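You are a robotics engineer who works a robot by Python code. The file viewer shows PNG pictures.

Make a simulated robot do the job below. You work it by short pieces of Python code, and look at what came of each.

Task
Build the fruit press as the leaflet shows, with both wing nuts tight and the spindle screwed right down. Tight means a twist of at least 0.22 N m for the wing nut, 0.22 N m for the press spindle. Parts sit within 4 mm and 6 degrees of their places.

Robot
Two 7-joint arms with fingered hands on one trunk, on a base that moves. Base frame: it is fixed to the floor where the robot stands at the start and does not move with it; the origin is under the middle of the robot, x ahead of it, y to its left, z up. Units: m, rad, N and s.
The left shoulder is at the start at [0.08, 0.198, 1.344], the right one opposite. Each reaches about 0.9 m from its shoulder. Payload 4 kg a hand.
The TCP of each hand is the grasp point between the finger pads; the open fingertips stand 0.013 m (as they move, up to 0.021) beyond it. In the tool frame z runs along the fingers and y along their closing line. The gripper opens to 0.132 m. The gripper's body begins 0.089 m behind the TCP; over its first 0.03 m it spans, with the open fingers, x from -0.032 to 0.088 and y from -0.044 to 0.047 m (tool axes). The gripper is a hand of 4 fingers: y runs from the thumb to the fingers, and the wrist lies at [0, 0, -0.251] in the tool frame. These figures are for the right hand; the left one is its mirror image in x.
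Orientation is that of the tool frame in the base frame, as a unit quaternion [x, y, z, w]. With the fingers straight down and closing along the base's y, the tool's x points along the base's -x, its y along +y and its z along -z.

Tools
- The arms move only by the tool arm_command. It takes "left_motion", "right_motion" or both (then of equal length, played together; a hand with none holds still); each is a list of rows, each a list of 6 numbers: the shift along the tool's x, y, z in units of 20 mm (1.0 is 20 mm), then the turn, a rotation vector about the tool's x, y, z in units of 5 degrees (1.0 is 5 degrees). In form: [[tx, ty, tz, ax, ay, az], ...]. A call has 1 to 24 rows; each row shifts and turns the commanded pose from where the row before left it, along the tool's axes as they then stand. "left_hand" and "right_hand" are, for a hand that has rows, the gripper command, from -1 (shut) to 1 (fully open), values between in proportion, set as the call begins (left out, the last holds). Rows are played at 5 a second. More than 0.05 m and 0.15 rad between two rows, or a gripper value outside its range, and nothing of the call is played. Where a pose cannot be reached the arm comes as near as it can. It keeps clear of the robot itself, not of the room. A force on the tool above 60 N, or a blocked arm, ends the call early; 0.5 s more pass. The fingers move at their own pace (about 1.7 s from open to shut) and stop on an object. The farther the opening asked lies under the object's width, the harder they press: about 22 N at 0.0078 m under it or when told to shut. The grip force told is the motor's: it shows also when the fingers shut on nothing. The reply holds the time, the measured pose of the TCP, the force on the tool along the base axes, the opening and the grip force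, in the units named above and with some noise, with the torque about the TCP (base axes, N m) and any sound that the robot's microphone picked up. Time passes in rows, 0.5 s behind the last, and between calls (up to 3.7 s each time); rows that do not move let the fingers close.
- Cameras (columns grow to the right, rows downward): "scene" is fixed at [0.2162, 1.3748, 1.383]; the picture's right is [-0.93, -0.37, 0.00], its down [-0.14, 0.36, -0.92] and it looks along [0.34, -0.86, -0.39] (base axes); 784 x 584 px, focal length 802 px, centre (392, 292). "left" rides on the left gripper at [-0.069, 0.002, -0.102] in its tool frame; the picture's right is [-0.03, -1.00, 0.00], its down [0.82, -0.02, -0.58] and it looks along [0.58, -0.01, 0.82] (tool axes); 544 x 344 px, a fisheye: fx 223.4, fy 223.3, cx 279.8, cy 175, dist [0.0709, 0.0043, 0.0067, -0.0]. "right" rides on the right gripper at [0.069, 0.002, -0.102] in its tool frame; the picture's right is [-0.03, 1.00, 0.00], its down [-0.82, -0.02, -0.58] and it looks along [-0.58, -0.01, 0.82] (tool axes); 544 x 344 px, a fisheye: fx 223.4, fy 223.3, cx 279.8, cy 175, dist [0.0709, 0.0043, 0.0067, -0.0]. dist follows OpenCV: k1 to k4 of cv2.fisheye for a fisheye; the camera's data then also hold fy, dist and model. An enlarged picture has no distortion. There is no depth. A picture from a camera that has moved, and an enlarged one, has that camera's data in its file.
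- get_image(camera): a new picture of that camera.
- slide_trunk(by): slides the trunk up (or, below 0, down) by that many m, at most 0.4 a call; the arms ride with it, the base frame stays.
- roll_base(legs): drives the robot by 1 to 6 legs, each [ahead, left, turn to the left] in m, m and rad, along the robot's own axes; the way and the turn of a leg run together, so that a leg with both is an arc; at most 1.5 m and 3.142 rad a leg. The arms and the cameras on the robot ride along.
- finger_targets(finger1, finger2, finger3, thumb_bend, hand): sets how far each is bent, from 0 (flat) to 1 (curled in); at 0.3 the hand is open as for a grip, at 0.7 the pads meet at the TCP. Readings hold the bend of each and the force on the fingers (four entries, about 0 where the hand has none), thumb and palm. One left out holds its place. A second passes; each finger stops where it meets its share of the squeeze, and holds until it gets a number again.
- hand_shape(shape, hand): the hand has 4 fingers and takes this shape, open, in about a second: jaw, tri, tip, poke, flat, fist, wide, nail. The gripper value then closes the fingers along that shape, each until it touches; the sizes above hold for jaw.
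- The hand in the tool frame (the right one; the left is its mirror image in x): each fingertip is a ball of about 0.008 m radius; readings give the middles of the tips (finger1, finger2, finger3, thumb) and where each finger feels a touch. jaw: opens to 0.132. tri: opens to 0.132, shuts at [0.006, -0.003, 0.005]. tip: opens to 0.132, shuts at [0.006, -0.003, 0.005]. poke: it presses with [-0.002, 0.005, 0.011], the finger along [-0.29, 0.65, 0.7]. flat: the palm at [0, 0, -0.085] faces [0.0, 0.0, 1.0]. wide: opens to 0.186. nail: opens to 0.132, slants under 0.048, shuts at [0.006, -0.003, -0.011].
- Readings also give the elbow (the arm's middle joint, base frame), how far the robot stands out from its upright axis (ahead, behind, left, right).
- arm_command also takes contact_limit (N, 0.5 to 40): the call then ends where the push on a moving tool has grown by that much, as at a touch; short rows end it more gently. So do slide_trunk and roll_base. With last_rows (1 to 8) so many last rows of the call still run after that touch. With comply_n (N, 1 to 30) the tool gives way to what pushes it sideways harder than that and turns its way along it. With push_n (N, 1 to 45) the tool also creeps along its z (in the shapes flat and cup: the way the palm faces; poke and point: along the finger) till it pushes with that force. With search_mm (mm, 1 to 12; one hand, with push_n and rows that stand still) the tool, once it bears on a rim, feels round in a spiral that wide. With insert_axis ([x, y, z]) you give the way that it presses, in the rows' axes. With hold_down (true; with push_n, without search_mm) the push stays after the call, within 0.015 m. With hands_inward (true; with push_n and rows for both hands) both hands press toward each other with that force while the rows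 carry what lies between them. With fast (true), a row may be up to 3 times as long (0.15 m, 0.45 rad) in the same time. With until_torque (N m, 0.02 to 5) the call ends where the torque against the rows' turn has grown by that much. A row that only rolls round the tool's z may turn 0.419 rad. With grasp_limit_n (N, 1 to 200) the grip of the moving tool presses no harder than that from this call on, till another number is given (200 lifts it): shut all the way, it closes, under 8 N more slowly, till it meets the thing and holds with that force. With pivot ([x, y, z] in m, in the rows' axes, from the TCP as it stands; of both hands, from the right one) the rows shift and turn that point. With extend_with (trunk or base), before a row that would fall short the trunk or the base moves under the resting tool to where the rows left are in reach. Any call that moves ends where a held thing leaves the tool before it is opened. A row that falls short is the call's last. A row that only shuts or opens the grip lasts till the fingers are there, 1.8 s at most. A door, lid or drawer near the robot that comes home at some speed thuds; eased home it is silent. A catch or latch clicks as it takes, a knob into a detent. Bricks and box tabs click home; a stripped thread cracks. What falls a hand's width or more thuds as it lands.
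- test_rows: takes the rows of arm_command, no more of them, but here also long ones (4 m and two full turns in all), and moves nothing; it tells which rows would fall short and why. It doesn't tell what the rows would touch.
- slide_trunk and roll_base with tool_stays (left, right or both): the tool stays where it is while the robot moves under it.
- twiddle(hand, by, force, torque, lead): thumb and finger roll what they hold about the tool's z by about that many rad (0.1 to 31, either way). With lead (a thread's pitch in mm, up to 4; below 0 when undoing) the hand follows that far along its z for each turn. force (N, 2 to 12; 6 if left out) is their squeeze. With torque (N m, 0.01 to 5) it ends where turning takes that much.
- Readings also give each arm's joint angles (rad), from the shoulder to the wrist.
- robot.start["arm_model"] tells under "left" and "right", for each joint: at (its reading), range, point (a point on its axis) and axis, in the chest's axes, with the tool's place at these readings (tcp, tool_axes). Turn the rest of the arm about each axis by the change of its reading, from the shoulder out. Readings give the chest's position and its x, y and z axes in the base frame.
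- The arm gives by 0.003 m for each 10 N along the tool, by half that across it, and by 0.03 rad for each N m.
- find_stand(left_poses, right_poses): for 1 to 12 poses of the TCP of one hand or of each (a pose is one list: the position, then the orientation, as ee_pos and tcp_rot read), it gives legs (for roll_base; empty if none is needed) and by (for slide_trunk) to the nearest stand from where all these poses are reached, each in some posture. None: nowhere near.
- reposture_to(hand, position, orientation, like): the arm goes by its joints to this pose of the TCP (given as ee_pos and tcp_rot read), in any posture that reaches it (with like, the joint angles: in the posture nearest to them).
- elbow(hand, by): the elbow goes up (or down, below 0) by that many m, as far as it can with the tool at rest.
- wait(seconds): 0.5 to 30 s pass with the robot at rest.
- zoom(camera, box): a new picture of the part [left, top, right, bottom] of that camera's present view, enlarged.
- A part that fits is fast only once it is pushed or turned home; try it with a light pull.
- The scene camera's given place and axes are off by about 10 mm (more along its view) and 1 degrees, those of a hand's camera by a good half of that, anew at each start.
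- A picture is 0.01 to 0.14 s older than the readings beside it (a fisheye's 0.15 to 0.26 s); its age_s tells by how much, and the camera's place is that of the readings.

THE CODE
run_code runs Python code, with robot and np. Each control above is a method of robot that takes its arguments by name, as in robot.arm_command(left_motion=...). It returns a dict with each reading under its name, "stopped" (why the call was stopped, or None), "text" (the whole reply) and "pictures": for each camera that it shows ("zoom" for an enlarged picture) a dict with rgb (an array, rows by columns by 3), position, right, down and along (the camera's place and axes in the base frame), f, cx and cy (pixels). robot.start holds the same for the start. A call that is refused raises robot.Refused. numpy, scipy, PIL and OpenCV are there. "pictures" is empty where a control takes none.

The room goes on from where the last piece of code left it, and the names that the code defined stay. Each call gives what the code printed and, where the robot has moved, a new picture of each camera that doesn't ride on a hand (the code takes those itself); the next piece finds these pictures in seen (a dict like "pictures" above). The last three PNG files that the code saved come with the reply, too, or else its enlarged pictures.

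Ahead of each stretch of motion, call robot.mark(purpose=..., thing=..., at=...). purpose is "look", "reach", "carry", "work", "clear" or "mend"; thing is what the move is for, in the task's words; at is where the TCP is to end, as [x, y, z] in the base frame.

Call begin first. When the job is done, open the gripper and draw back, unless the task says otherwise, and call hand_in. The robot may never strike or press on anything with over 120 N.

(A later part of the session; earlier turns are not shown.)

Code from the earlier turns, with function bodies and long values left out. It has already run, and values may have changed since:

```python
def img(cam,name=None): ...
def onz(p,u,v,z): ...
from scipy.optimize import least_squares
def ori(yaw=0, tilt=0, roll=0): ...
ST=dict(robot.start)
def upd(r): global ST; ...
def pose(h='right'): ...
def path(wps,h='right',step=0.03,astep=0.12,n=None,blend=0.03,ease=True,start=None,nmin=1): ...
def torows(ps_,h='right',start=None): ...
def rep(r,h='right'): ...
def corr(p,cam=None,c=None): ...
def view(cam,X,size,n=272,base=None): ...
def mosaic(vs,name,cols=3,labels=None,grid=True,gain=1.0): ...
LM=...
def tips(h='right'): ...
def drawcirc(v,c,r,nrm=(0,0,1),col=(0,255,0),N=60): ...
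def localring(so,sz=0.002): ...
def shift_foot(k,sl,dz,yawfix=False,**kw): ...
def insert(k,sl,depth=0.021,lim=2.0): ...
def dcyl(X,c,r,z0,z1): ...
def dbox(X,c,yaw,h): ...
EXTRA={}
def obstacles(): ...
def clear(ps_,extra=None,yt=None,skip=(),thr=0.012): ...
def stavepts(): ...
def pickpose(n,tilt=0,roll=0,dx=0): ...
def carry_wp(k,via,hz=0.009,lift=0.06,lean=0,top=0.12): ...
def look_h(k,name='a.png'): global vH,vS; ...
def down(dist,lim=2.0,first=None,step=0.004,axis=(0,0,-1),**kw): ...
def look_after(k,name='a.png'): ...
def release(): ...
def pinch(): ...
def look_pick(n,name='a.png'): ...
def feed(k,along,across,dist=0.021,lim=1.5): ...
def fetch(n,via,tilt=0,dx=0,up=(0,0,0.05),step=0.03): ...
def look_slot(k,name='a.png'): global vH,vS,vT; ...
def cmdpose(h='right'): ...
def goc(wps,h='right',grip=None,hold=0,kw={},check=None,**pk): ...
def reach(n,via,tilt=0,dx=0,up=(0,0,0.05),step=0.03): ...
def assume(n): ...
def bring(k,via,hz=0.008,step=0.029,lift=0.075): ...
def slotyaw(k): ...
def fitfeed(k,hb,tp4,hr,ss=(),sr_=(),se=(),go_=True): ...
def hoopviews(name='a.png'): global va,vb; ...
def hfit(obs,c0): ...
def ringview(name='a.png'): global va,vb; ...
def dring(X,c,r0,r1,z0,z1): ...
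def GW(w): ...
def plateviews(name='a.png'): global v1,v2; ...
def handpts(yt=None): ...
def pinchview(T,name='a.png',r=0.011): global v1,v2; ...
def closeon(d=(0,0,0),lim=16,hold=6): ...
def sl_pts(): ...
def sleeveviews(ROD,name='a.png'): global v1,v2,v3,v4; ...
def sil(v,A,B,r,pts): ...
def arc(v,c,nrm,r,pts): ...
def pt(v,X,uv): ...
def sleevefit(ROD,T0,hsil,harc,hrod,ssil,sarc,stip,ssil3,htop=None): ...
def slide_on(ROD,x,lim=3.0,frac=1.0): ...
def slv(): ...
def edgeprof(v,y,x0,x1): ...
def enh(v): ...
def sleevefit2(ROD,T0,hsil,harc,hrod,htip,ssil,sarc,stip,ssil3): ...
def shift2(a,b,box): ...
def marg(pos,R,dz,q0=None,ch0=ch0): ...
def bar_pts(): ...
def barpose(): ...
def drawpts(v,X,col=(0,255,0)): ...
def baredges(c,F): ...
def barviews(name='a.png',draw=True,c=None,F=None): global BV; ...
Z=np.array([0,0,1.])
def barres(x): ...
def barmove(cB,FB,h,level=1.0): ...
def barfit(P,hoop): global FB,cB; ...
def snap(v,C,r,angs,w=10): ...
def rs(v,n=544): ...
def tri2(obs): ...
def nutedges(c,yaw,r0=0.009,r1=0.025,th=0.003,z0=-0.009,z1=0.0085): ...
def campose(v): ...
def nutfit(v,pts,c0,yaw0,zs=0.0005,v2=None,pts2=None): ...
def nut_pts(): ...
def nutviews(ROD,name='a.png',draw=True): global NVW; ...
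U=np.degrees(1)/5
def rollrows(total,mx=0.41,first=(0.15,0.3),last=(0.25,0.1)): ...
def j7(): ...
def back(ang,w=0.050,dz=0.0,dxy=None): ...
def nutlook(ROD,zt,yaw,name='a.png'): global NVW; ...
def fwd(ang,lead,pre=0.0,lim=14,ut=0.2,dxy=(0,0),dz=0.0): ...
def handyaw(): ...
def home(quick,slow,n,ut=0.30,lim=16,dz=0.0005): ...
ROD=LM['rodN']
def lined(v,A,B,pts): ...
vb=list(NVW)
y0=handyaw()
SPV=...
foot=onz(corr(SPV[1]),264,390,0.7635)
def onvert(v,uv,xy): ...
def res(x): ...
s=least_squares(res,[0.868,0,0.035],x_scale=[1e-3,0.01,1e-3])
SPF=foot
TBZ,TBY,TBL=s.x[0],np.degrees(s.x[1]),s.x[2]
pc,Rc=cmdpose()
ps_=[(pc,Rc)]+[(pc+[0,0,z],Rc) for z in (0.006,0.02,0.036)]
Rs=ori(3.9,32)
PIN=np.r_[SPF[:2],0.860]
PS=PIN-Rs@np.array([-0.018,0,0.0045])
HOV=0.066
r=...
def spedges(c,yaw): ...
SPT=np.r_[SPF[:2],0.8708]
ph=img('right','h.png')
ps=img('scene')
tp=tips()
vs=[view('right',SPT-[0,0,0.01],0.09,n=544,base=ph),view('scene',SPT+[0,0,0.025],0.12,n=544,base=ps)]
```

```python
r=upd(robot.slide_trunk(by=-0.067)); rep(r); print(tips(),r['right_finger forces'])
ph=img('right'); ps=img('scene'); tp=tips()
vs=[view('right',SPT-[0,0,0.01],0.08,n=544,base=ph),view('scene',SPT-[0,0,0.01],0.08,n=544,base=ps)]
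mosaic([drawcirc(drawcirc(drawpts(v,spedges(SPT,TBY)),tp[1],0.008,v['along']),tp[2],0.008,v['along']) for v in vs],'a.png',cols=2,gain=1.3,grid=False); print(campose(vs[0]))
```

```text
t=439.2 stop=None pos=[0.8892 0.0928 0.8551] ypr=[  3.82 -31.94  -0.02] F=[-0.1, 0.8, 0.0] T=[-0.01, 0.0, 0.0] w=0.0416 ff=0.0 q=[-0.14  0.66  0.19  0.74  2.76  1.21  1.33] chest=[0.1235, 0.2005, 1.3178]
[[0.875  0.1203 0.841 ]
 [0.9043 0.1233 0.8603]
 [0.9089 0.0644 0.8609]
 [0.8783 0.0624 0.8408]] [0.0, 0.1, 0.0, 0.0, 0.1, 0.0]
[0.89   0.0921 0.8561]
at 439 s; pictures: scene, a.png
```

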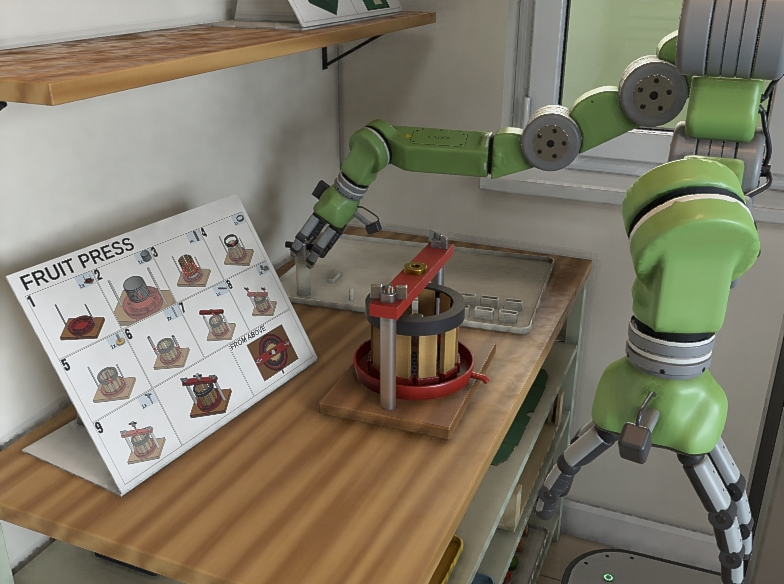

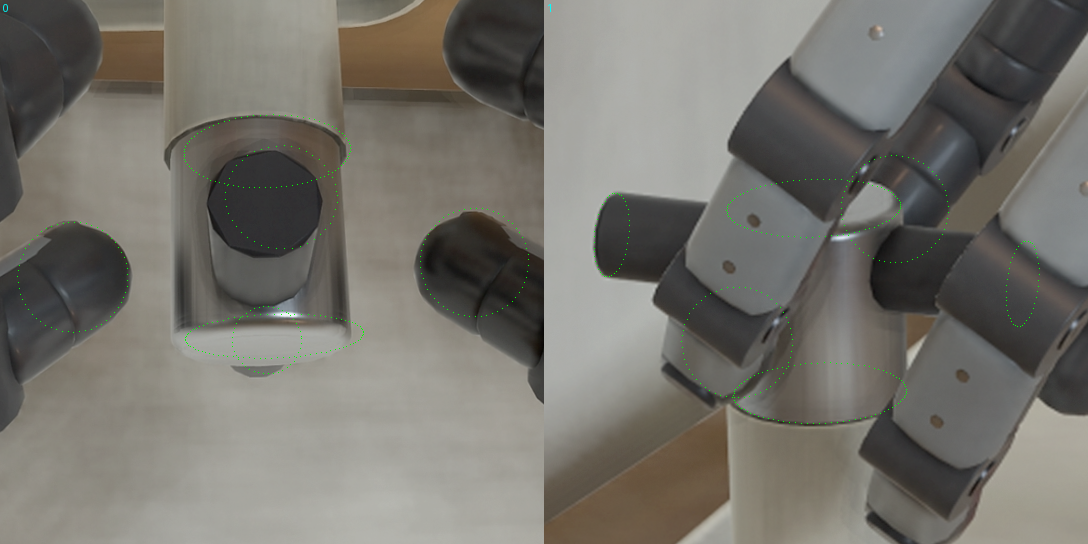

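```python
r=closeon(d=np.array([0,-0.0012,0]),lim=7.5,hold=9)
ph=img('right'); ps=img('scene'); tp=tips(); print(tp)
vs=[view('right',SPT-[0,0,0.01],0.08,n=544,base=ph),view('scene',SPT-[0,0,0.01],0.08,n=544,base=ps)]
mosaic([drawcirc(drawcirc(drawpts(v,spedges(SPT,TBY)),tp[1],0.008,v['along']),tp[2],0.008,v['along']) for v in vs],'a.png',cols=2,gain=1.3,grid=False); print(campose(vs[0]))
```

```text
t=441.6 stop=None pos=[0.8894 0.0915 0.855 ] ypr=[  3.86 -31.93  -0.15] F=[0.3, -0.5, 0.6] T=[-0.06, 0.0, 0.03] w=0.0048 ff=7.7 q=[-0.14  0.66  0.19  0.74  2.76  1.21  1.33] chest=[0.1237, 0.2004, 1.3177]
   >> right joints allow a turn about the tool's z of: [1.571, -4.363]
[[0.0175, 0.0069, 0.005], [-0.0179, 0.0185, 0.0051], [-0.018, -0.0195, 0.0051], [0.0188, -0.0041, 0.0046]] [0.0, 6.3, 6.3, 0.0, 0.0, 0.0] [None, [-0.0178, 0.0138, 0.0056], [-0.0178, -0.0127, 0.0052], None]
[[0.8768 0.0976 0.8415]
 [0.906  0.1111 0.8601]
 [0.9086 0.0732 0.8602]
 [0.8762 0.0865 0.8412]]
[0.8904 0.0911 0.855 ]
at 442 s; pictures: scene, a.png
```

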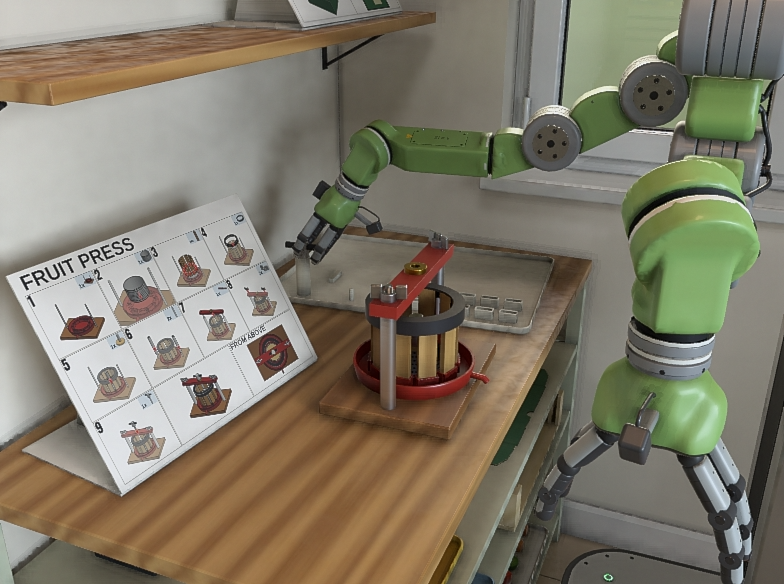

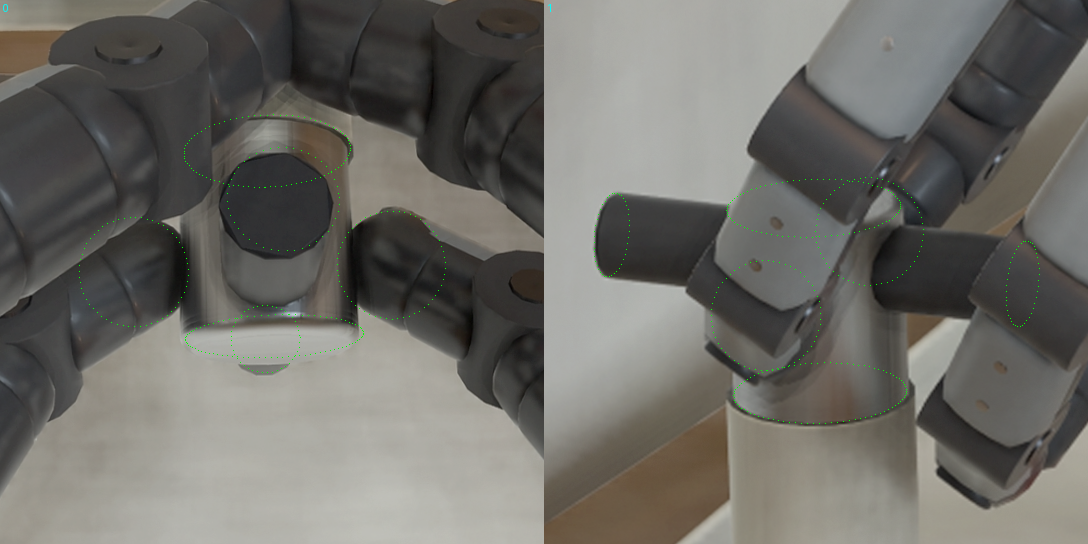

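```python
pg,Rg=pose(); m=tips()[1:3].mean(0); SPt=Rg.T@(np.array([m[0],m[1],0.8708])-pg); SPa=Rg.T@Z
EXTRA['tbar']=None; EXTRA['spindle']=lambda X:dcyl(X,SPF,0.0138,0.76,0.842)
print(clear([(pg+[0,0,0.086],Rg)],skip=tuple(k for k in obstacles() if k!='shelf'),thr=0.1))
robot.mark(purpose='carry',thing='press spindle',at=[0.57,0.336,0.98])
r=upd(robot.slide_trunk(by=0.086)); rep(r); print(r['right_finger forces'],r['right_touch'])
ps=img('scene'); ph=img('right')
vs=[view('scene',np.r_[SPF[:2],0.90],0.14,n=700,base=ps),view('right',np.r_[SPF[:2],0.86],0.09,n=700,base=ph)]
mosaic(vs,'a.png',cols=2,gain=1.2,grid=False)
```

```text
1 rows; close to: {'shelf': (28.4, 'row', 1, 'hand')}
{'shelf': (28.4, 'row', 1, 'hand')}
t=443.1 stop=None pos=[0.8904 0.0907 0.9393] ypr=[  3.86 -31.82  -0.15] F=[0.0, 0.8, -2.3] T=[0.0, 0.03, 0.02] w=0.005 ff=7.1 q=[-0.14  0.66  0.2   0.72  2.76  1.2   1.33] chest=[0.1231, 0.2019, 1.4028]
[0.0, 6.8, 6.8, 0.0, 0.0, 0.0] [None, [-0.0181, 0.0129, 0.0049], [-0.0185, -0.0138, 0.0056], None]
at 443 s; pictures: scene, a.png
```

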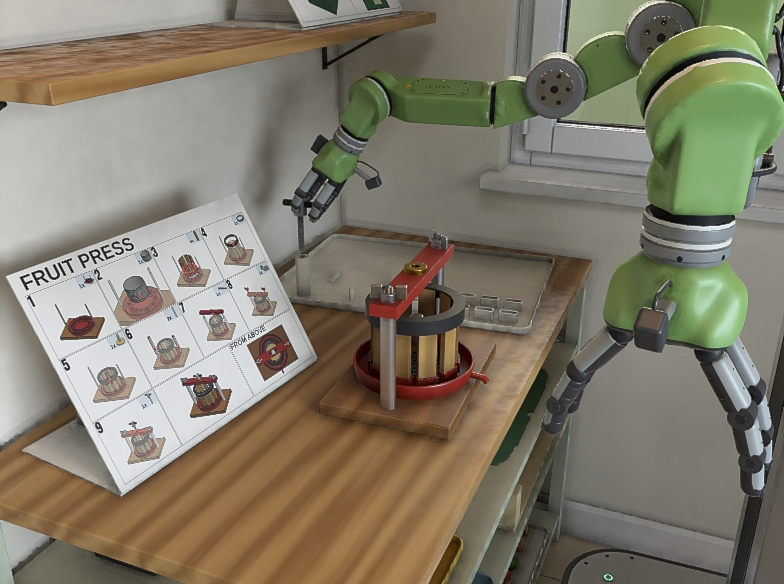

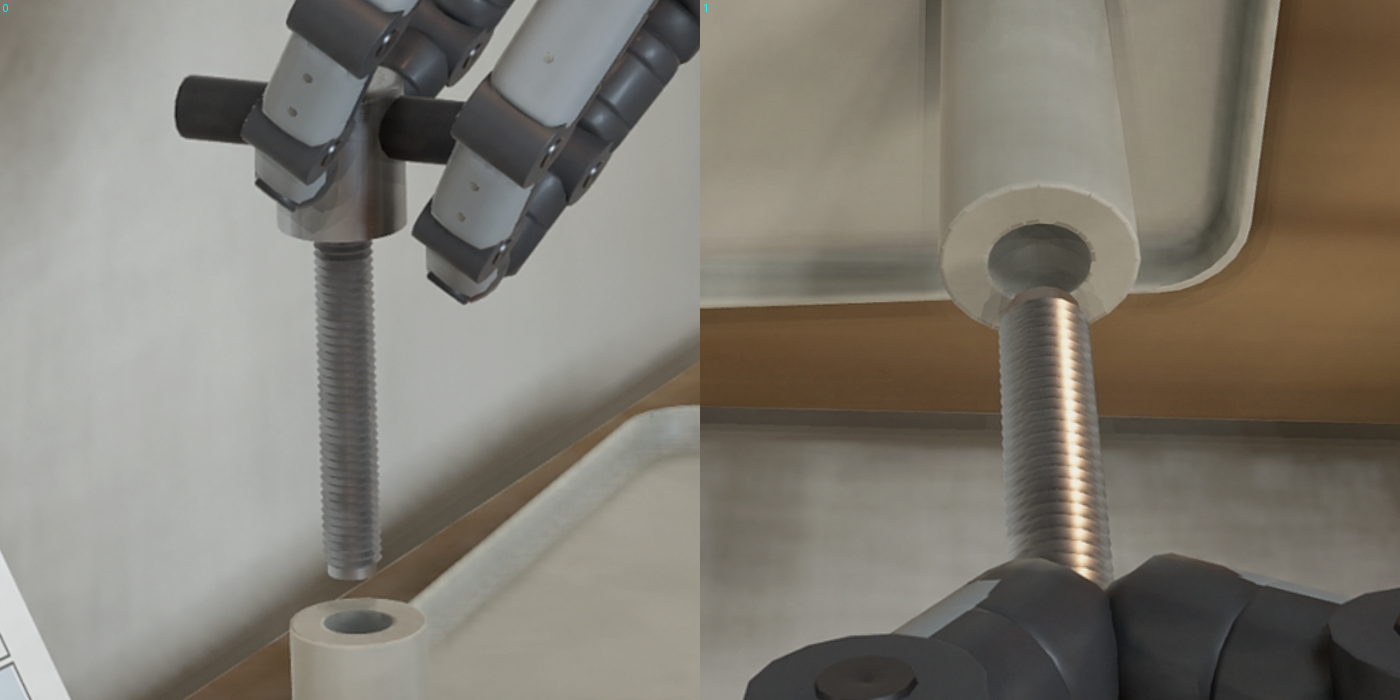

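```python
SPL=0.029+0.0755
def sp_pts(): return np.array([np.r_[SPt-SPa*t,0.006] for t in np.linspace(0.035,SPL-0.006,8)])
BUSH=np.array([0.5875,0.3374,0.9567]); pc,Rc=cmdpose(); p,R=pose()
Ph=BUSH+[0,0,0.008+SPL]-R@SPt; print(Ph,marg(Ph,R,0.06))
r=goc([(pc+[-0.075,0.02,0.018],Rc),(Ph+[0.075,-0.06,0.025],Rc),(Ph+[0,0,0.04],Rc),(Ph,Rc)],step=0.028,blend=0.04,hold=2,check=dict(min=4,extra=sp_pts()))
print(r['right_finger forces'],r['right_touch'])
def spviews(name='a.png',draw=True):
    global PV
    ph=img('right'); ps=img('scene'); p,R=pose(); T=campose(dict(ph,cam='right'))+R@SPt; B=T-Z*SPL
    PV=[view('scene',BUSH+[0,0,0.008],0.05,n=544,base=ps),view('right',BUSH+[0,0,0.006],0.05,n=544,base=ph),view('scene',T-Z*0.035,0.11,n=544,base=ps)]
    out=[]
    for v in PV:
        if draw:
            for c_,r_,col in ((B,0.0045,(0,255,0)),(T-Z*0.029,0.01275,(0,255,0)),(BUSH,0.007,(0,255,255)),(BUSH,0.017,(0,255,255))): v=drawcirc(v,c_,r_,col=col)
        out.append(v)
    mosaic(out,name,cols=3,gain=1.2,grid=False); print('tip-bush (cam)',(B-BUSH)*1000,'reading',(p+R@SPt-Z*SPL-BUSH)*1000); return B
Bp=spviews()
```

```text
[0.5695 0.3367 1.0534] (array([-0.94, -0.13,  0.89,  1.36,  1.98,  2.14,  1.56]), np.float64(0.0), np.float64(0.72), 6)
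19 rows; close to: {'spindle': (9.7, 'row', 1, 'held'), 'bush': (7.8, 'row', 19, 'held')}
t=447.7 stop=None pos=[0.5693 0.3362 1.0536] ypr=[  3.86 -31.93  -0.15] F=[-1.2, 0.2, -1.6] T=[0.0, 0.03, -0.01] w=0.005 ff=7.0 q=[-0.94 -0.07  0.77  1.45  1.95  2.18  1.52] chest=[0.1215, 0.2023, 1.4026]
   >> right joints allow a turn about the tool's z of: [1.571, -4.887]
   target [0.5695 0.3367 1.0534]
[0.0, 6.8, 6.9, 0.0, 0.0, 0.0] [None, [-0.0182, 0.0129, 0.0052], [-0.0186, -0.0132, 0.0042], None]
tip-bush (cam) [ 2.0282 -0.4996  8.9381] reading [-0.2757 -0.506   8.2   ]
at 448 s; pictures: scene, a.png
```

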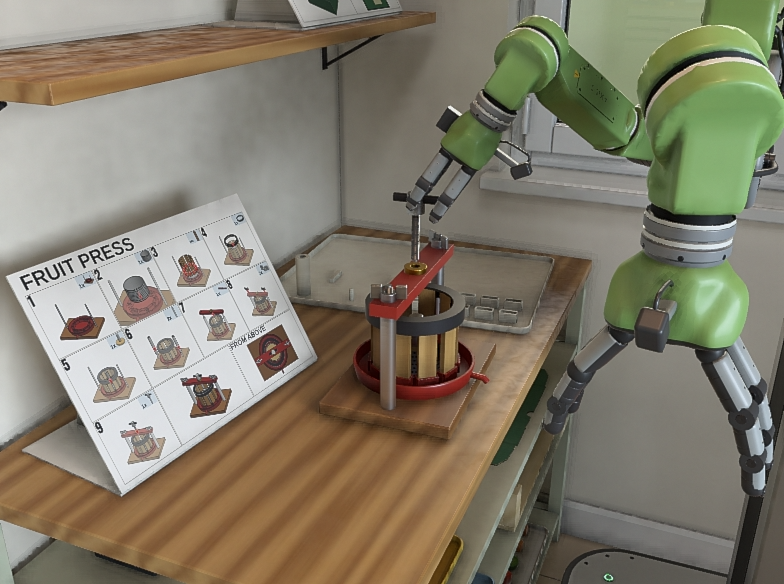

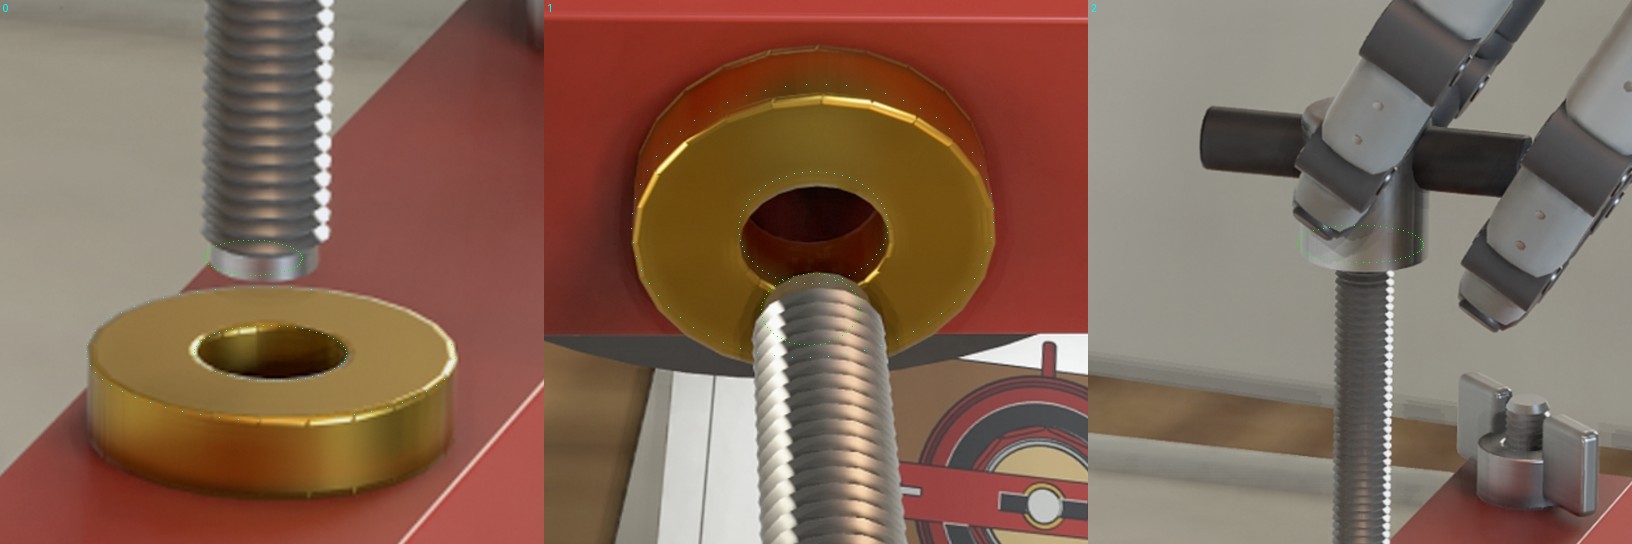

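```python
p,R=pose()
r=upd(robot.slide_trunk(by=-0.082,contact_limit=3.5)); rep(r); print((pose()[0]-p)*1000,r['right_finger forces'],r['right_touch'])
ps=img('scene'); ph=img('right')
vs=[view('scene',BUSH+[0,0,0.018],0.09,n=544,base=ps),view('right',BUSH+[0,0,0.015],0.08,n=544,base=ph),view('scene',np.r_[BUSH[:2],0.90],0.09,n=544,base=ps)]
mosaic(vs,'a.png',cols=3,gain=1.2,grid=False)
```

```text
t=452.8 stop=the force on the tool changed by as much as was asked; the commanded pose is now the measured one pos=[0.5699 0.3359 0.9823] ypr=[  3.83 -32.19  -0.03] F=[-0.5, 0.0, 1.3] T=[0.01, 0.0, 0.03] w=0.0051 ff=7.2 q=[-0.94 -0.06  0.75  1.46  1.95  2.18  1.52] chest=[0.1208, 0.2023, 1.3316]
   >> stopped: the force on the tool changed by as much as was asked; the commanded pose is now the measured one
[  0.6  -0.3 -71.3] [0.0, 7.6, 6.9, 0.0, 0.0, 0.0] [None, [-0.0184, 0.0127, 0.0049], [-0.0181, -0.0136, 0.0042], None]
at 453 s; pictures: scene, a.png
```

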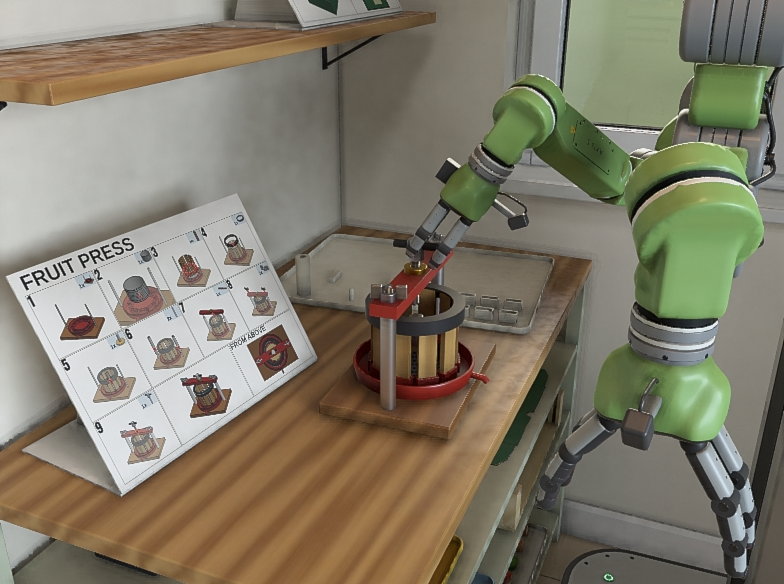

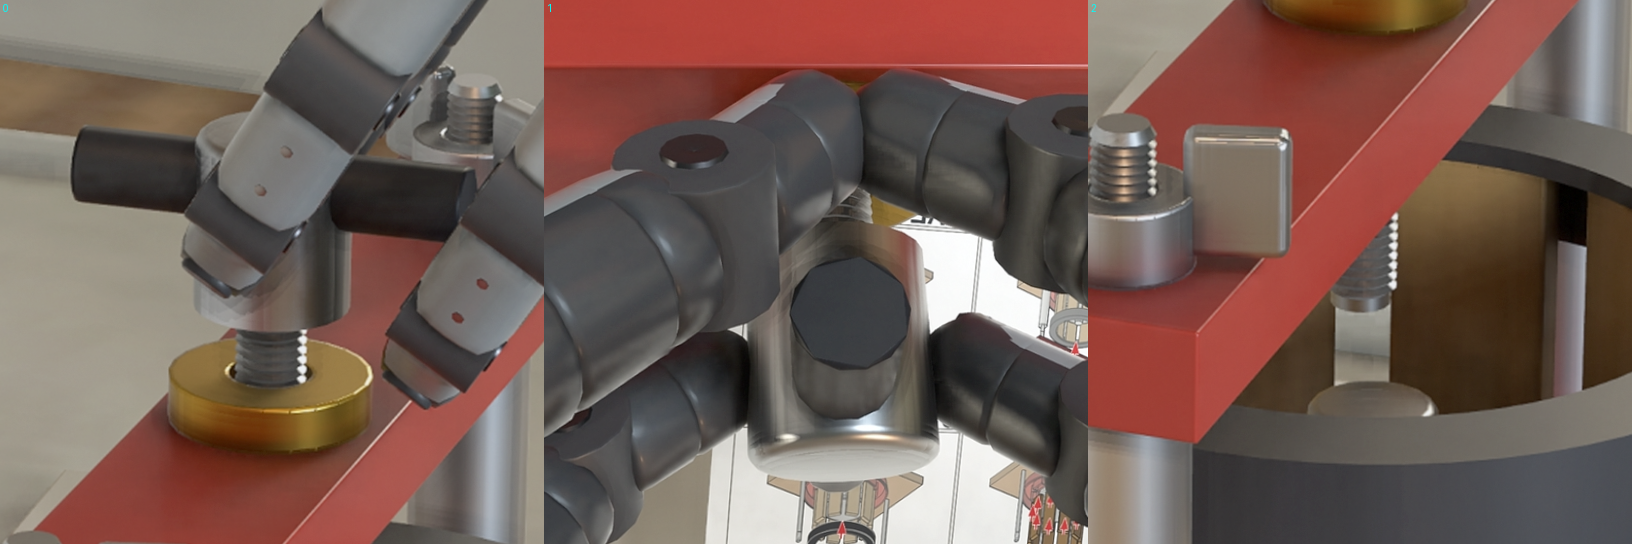

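```python
SV0=vs[0]
zb=onvert(SV0,(272,302),BUSH[:2]); print('head bottom',zb)
def res(x):
    u=np.array([np.cos(x[1]),np.sin(x[1]),0]); c=np.r_[BUSH[:2],x[0]]
    return np.r_[pt(SV0,c+u*0.033,(81,163)),pt(SV0,c-u*0.033,(467,204))]*1000
s=least_squares(res,[0.99,0],x_scale=[1e-3,0.01]); print('T-bar z,yaw',s.x[0],np.degrees(s.x[1]),s.fun); TZ,TY=s.x[0],np.degrees(s.x[1])
pc,Rc=cmdpose(); Pv=np.r_[BUSH[:2],TZ+0.005]
for yaw_end in (184,230,240,250):
    wps=[(pc+[0.002,0,0.012],ori(4,26)),(Pv+[0,0,0.004],ori(60,0)),(Pv,ori(170,0)),(Pv,ori(yaw_end,0))]
    ps_=path(wps,start=(pc,Rc),step=0.03,astep=0.3); rows=torows(ps_,start=(pc,Rc))
    for a in (5.9,6.28):
        t=robot.test_rows(right_motion=rows+[[0,0,0,0,0,a/3*U]]*3)['text']; print(yaw_end,a,len(rows),t[:150].replace('\n',' | '))
```

```text
head bottom (np.float64(0.9693095193294191), array([-0.1696, -0.0029]))
T-bar z,yaw 0.990189140612626 4.742008819577291 [ 0.0017 -0.0358  0.1024  0.0386]
184 5.9 13 right hand would fall short: row 16 (row 16: joint 6, 7 at its end (1 is at the shoulder); short by 0.002 m and 0.663 rad; another posture of the arm 
184 6.28 13 right hand would fall short: row 16 (row 16: joint 6, 7 at its end (1 is at the shoulder); short by 0.001 m and 1.047 rad; another posture of the arm 
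230 5.9 16 every row is in reach | right fingertips at the last pose, as now bent (base frame): [[0.6, 0.352, 0.99], [0.599, 0.315, 0.99], [0.564, 0.326, 0.99], [0
230 6.28 16 right hand would fall short: row 19 (row 19: joint 6, 7 at its end (1 is at the shoulder); short by 0.001 m and 0.244 rad; another posture of the arm 
240 5.9 16 every row is in reach | right fingertips at the last pose, as now bent (base frame): [[0.597, 0.354, 0.99], [0.603, 0.317, 0.991], [0.566, 0.322, 0.991]
240 6.28 16 right hand would fall short: row 19 (row 19: joint 6, 7 at its end (1 is at the shoulder); short by 0.001 m and 0.07 rad; another posture of the arm r
250 5.9 17 every row is in reach | right fingertips at the last pose, as now bent (base frame): [[0.594, 0.356, 0.99], [0.606, 0.32, 0.99], [0.569, 0.319, 0.99], [
250 6.28 17 every row is in reach | right fingertips at the last pose, as now bent (base frame): [[0.6, 0.352, 0.99], [0.599, 0.314, 0.99], [0.564, 0.327, 0.99], [0
at 453 s; pictures: scene
```

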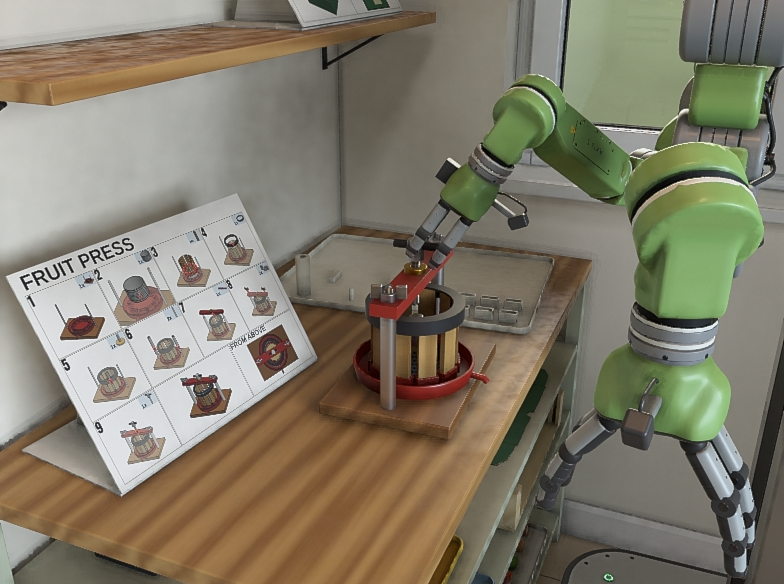

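```python
EXTRA['sphead']=lambda X:dcyl(X,BUSH,0.01275,0.95,0.9985)
EXTRA['tbar']=lambda X:dbox(X,np.r_[BUSH[:2],TZ],TY,np.array([0.033,0.006,0.006]))
Pv=np.r_[BUSH[:2],TZ+0.0045]
wps=[(pc+[0.008,0,0.008],ori(12,18)),(Pv,ori(70,0)),(Pv,ori(TY+180,0))]
ps_=path(wps,start=(pc,Rc),step=0.02,astep=0.28); print(clear(ps_,yt=[0.042]*4))
rows=[[0]*6]+torows(ps_,start=(pc,Rc)); t=robot.test_rows(right_motion=rows)['text']; assert 'every row' in t,t
robot.mark(purpose='reach',thing='press spindle handle',at=[float(v_) for v_ in Pv])
r=upd(robot.arm_command(right_motion=rows,right_hand=GW(0.070),fast=True)); rep(r); print(r['right_finger forces'])
def splook(zt,yaw,name='a.png'):
    global LV
    ph=img('right'); ps=img('scene'); c=np.r_[BUSH[:2],zt+0.008]
    LV=[view('scene',np.r_[BUSH[:2],0.975],0.09,n=544,base=ps),view('right',c-[0,0,0.008],0.10,n=544,base=ph)]
    mosaic([LV[0]]+[drawcirc(drawpts(v,spedges(c,yaw)),BUSH,0.017,col=(0,255,255)) for v in LV],name,cols=3,gain=1.3,grid=False)
    B=np.r_[BUSH[:2],zt]; print('TCP-handle cam',(campose(LV[1])-B)*1000,'reading',(pose()[0]-B)*1000,'cmd',(cmdpose()[0]-B)*1000)
splook(TZ,TY)
```

```text
14 rows; close to: {'tbar': (2.3, 'row', 5, 'hand')}
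{'tbar': (2.3, 'row', 5, 'hand')}
t=456.9 stop=None pos=[0.5879 0.337  0.9956] ypr=[-175.19    0.12   -0.11] F=[-0.8, 0.3, -0.9] T=[0.04, 0.0, 0.02] w=0.0697 ff=0.0 q=[-0.7   0.22  1.32  0.3   2.28  2.33 -1.81] chest=[0.1218, 0.2026, 1.3328]
   >> right joints allow a turn about the tool's z of: [5.236, -1.222]
[0.0, 0.0, 0.0, 0.0, 0.1, 0.0]
TCP-handle cam [1.171  0.2139 4.5714] reading [ 0.4    -0.4     5.4109] cmd [-0.1029 -0.1785  4.911 ]
at 457 s; pictures: scene, a.png
```

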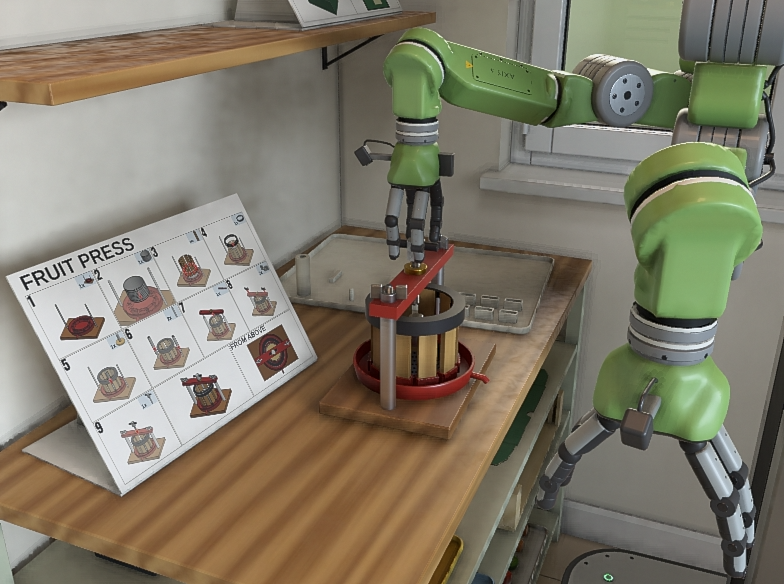

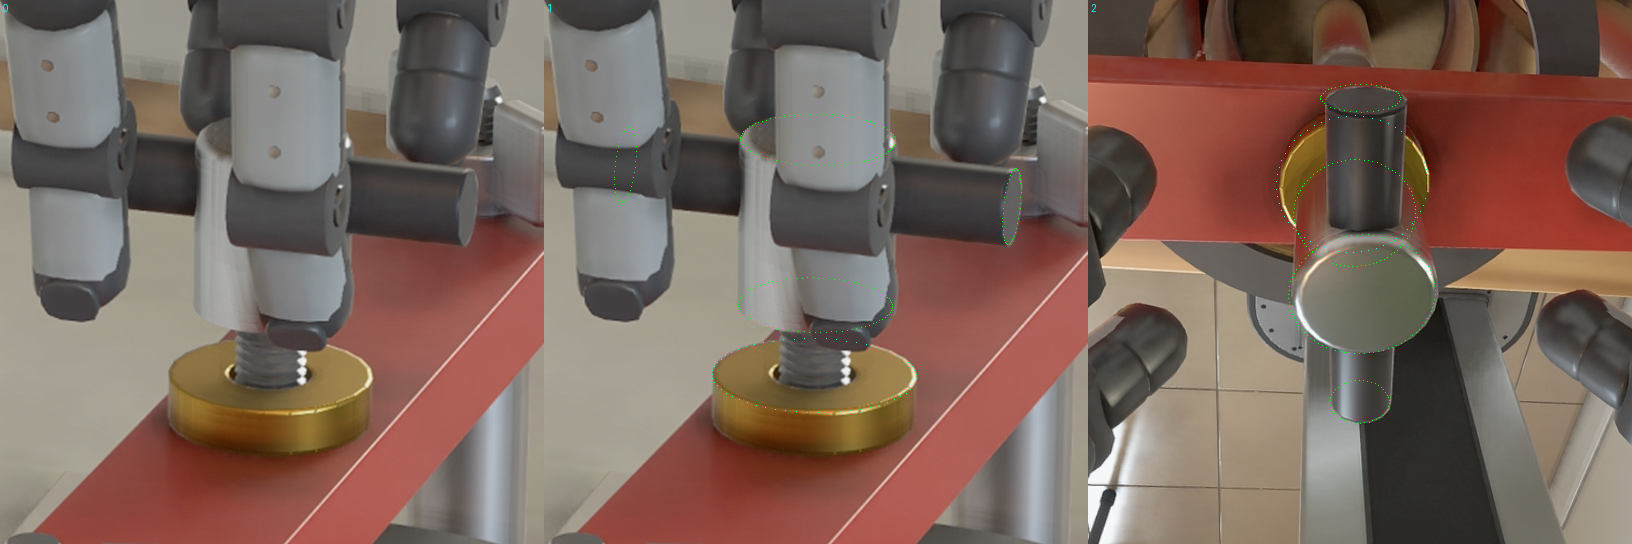

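```python
robot.mark(purpose='work',thing='press spindle',at=[0.5875,0.3374,0.982])
r=closeon(lim=14,hold=0)
p,R=pose(); rows=rollrows(5.08,first=(0.12,0.2,0.3)); t=robot.test_rows(right_motion=rows)['text']; assert 'every row' in t,t
r=upd(robot.arm_command(right_motion=rows,push_n=3,until_torque=0.3)); rep(r); print((pose()[0]-p)*1000,r['right_finger forces'],r['right_fingertips'])
splook(TZ-0.0015,handyaw())
```

```text
t=460.1 stop=None pos=[0.5888 0.3376 0.9946] ypr=[-175.3    -0.12    0.11] F=[-0.9, -2.1, -2.7] T=[-0.02, -0.03, 0.04] w=0.0082 ff=14.2 q=[-0.71  0.22  1.32  0.3   2.28  2.33 -1.8 ] chest=[0.1221, 0.2025, 1.3328]
   >> right joints allow a turn about the tool's z of: [5.236, -1.222]
[[0.0177, 0.0115, 0.0046], [-0.0183, 0.0103, 0.0056], [-0.018, -0.0133, 0.005], [0.0189, -0.0121, 0.0047]] [13.4, 12.9, 11.2, 0.1, 13.1, 0.0] [[0.0179, 0.0052, 0.0038], [-0.0189, 0.0053, 0.0039], [-0.0184, -0.0069, 0.0039], [0.0194, -0.0074, 0.004]]
t=463.7 stop=None pos=[0.5868 0.339  0.99  ] ypr=[-106.42    0.02    0.16] F=[-2.6, 1.6, 2.1] T=[0.05, -0.01, 0.03] w=0.0081 ff=14.0 q=[-0.71  0.36  0.72  0.99  1.82  2.88  2.83] chest=[0.1224, 0.2022, 1.3325]
   >> right joints allow a turn about the tool's z of: [0.175, -6.283]
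[-2.   1.4 -4.6] [12.6, 12.4, 13.1, 0.0, 14.6, 0.0] [[0.0174, 0.0097, 0.0051], [-0.0183, 0.0103, 0.0056], [-0.0185, -0.0116, 0.0039], [0.0189, -0.0121, 0.0047]]
TCP-handle cam [1.3617 0.5385 0.5778] reading [-0.7     1.6     1.3109] cmd [ 0.9228  0.2115 -1.6141]
at 464 s; pictures: scene, a.png
```

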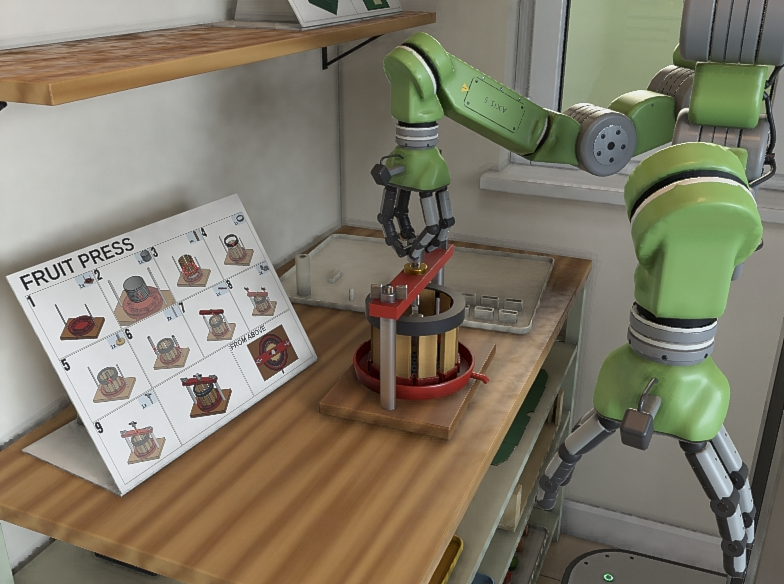

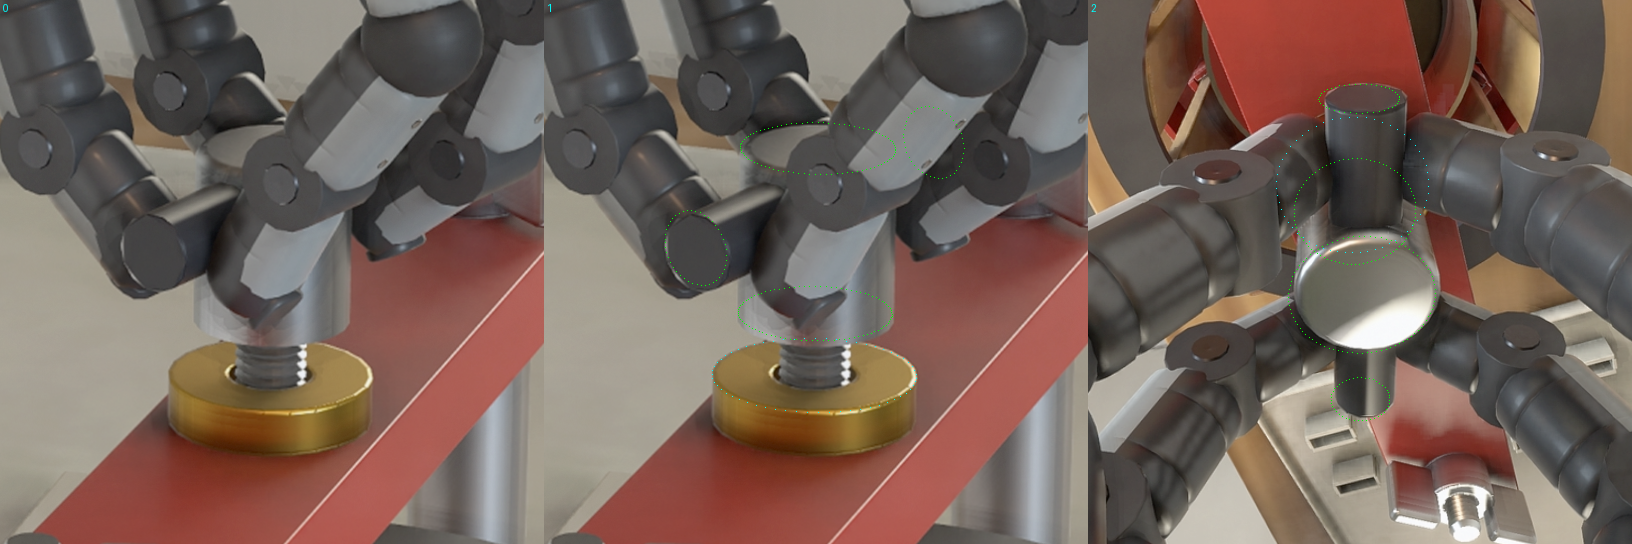

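```python
wing=handyaw(); TZ1=TZ-0.0026
r=back(2*np.pi-0.03,w=0.070,dz=0.0048,dxy=(-0.0007,0.0001))
r=fwd(2*np.pi-0.03,0.003,ut=0.25); wing=handyaw(); assert not r['stopped']
r=back(2*np.pi-0.03,w=0.070)
splook(TZ1-0.003,wing+2)
```

```text
t=469.3 stop=None pos=[0.5874 0.3374 0.9935] ypr=[-107.98    0.07   -0.09] F=[-0.8, -0.2, -0.1] T=[-0.01, 0.02, 0.0] w=0.0692 ff=0.2 q=[-0.7   0.22  1.38  0.22  2.32  2.28 -2.95] chest=[0.1219, 0.2023, 1.3301]
   >> right joints allow a turn about the tool's z of: [6.283, 0.0]
[0.1, 0.0, 0.0, 0.1, 0.1, 0.0]
t=475.7 stop=None pos=[0.5871 0.3374 0.9894] ypr=[-106.58   -0.02   -0.16] F=[-2.7, -3.0, -0.2] T=[0.01, 0.06, 0.07] w=0.0108 ff=13.9 q=[-0.71  0.32  0.84  0.88  1.92  2.79  2.92] chest=[0.1224, 0.2009, 1.3295]
   >> right joints allow a turn about the tool's z of: [0.0, -6.283]
moved [-0.3  0.  -4.1] [11.6, 13.5, 13.4, 0.0, 13.0, 0.1] [[0.0176, 0.0092, 0.004], [-0.0185, 0.0105, 0.005], [-0.0177, -0.0114, 0.0048], [0.0181, -0.0137, 0.0051]]
t=481.8 stop=None pos=[0.5887 0.3373 0.9886] ypr=[-108.23   -0.19   -0.13] F=[0.5, -0.4, 0.2] T=[0.0, -0.02, -0.03] w=0.0696 ff=0.2 q=[-0.7   0.22  1.35  0.25  2.3   2.3  -2.95] chest=[0.1217, 0.2014, 1.3294]
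   >> right joints allow a turn about the tool's z of: [6.283, 0.0]
[0.0, 0.1, 0.0, 0.0, 0.0, 0.0]
TCP-handle cam [ 1.1827 -0.9493  4.74  ] reading [ 1.2    -0.1     4.0109] cmd [-0.0873  0.1571  4.0608]
at 482 s; pictures: scene, a.png
```

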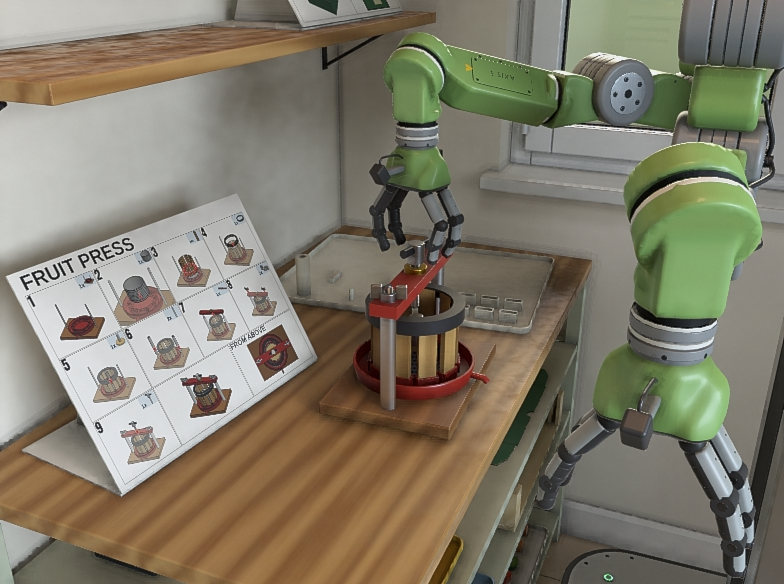

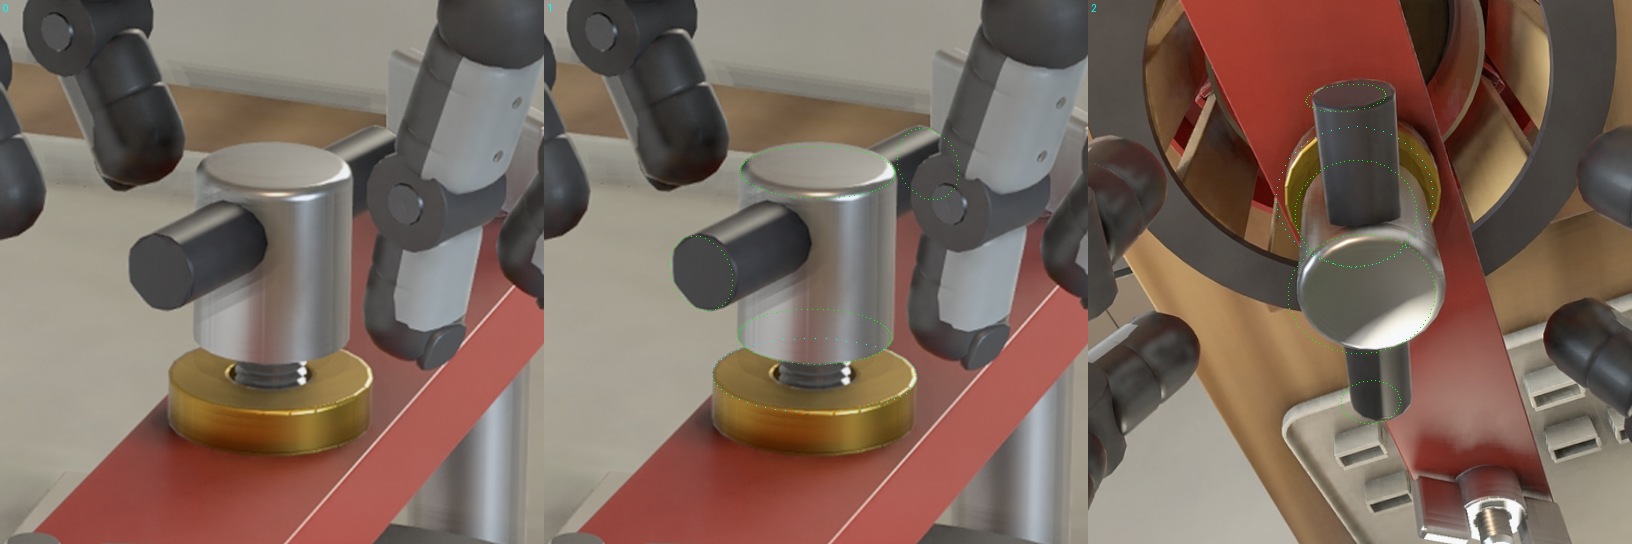

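```python
r=fwd(2*np.pi-0.03,0.003,ut=0.25,dz=0.0006); assert not r['stopped']
r=back(2*np.pi-0.03,w=0.070)
r=fwd(2*np.pi-0.03,0.003,ut=0.25); wing=handyaw()+5; assert not r['stopped']
r=back(np.pi+0.08,w=0.070)
splook(TZ1-0.009,wing)
```

```text
t=488.6 stop=None pos=[0.587  0.3375 0.9851] ypr=[-106.58    0.11   -0.34] F=[-2.7, -0.2, 0.2] T=[-0.05, 0.02, 0.06] w=0.0114 ff=13.9 q=[-0.7   0.32  0.8   0.92  1.91  2.8   2.9 ] chest=[0.1219, 0.2016, 1.3297]
   >> right joints allow a turn about the tool's z of: [0.0, -6.283]
moved [-1.7  0.2 -3.5] [11.8, 12.2, 12.9, 0.0, 13.2, 0.0] [[0.0177, 0.009, 0.0045], [-0.0177, 0.0115, 0.0041], [-0.018, -0.0107, 0.0042], [0.0176, -0.0144, 0.0048]]
t=493.8 stop=None pos=[0.588  0.3381 0.9864] ypr=[-108.14   -0.16    0.03] F=[-0.4, 0.5, -0.3] T=[-0.02, -0.02, -0.02] w=0.0695 ff=0.1 q=[-0.71  0.21  1.36  0.22  2.33  2.25 -2.92] chest=[0.1221, 0.2016, 1.3348]
   >> right joints allow a turn about the tool's z of: [6.283, 0.0]
[0.0, 0.0, 0.0, 0.0, 0.0, 0.0]
t=500.0 stop=None pos=[0.5876 0.338  0.981 ] ypr=[-106.35   -0.11   -0.23] F=[-1.6, 1.3, 0.4] T=[-0.03, 0.04, 0.01] w=0.0114 ff=13.6 q=[-0.71  0.38  0.64  1.04  1.83  2.88  2.83] chest=[0.1221, 0.2018, 1.3348]
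   >> right joints allow a turn about the tool's z of: [0.0, -6.283]
moved [-0.4 -0.1 -5.4] [11.7, 13.0, 13.7, 0.0, 12.6, 0.0] [[0.0178, 0.0075, 0.0048], [-0.0185, 0.0127, 0.0048], [-0.0187, -0.0104, 0.0047], [0.0174, -0.0161, 0.0053]]
t=504.1 stop=None pos=[0.5872 0.3378 0.9843] ypr=[78.23  0.18  0.14] F=[0.3, -0.2, 0.3] T=[0.03, -0.02, -0.02] w=0.0696 ff=0.0 q=[-0.71  0.22  1.17  0.5   2.22  2.42 -0.  ] chest=[0.1221, 0.2016, 1.3348]
   >> right joints allow a turn about the tool's z of: [3.316, -3.142]
[0.1, 0.1, 0.0, 0.0, 0.0, 0.0]
TCP-handle cam [-0.4866  0.1842  5.3925] reading [-0.3     0.4     5.7109] cmd [-0.0476 -0.2075  4.6858]
at 504 s; pictures: scene, a.png
```

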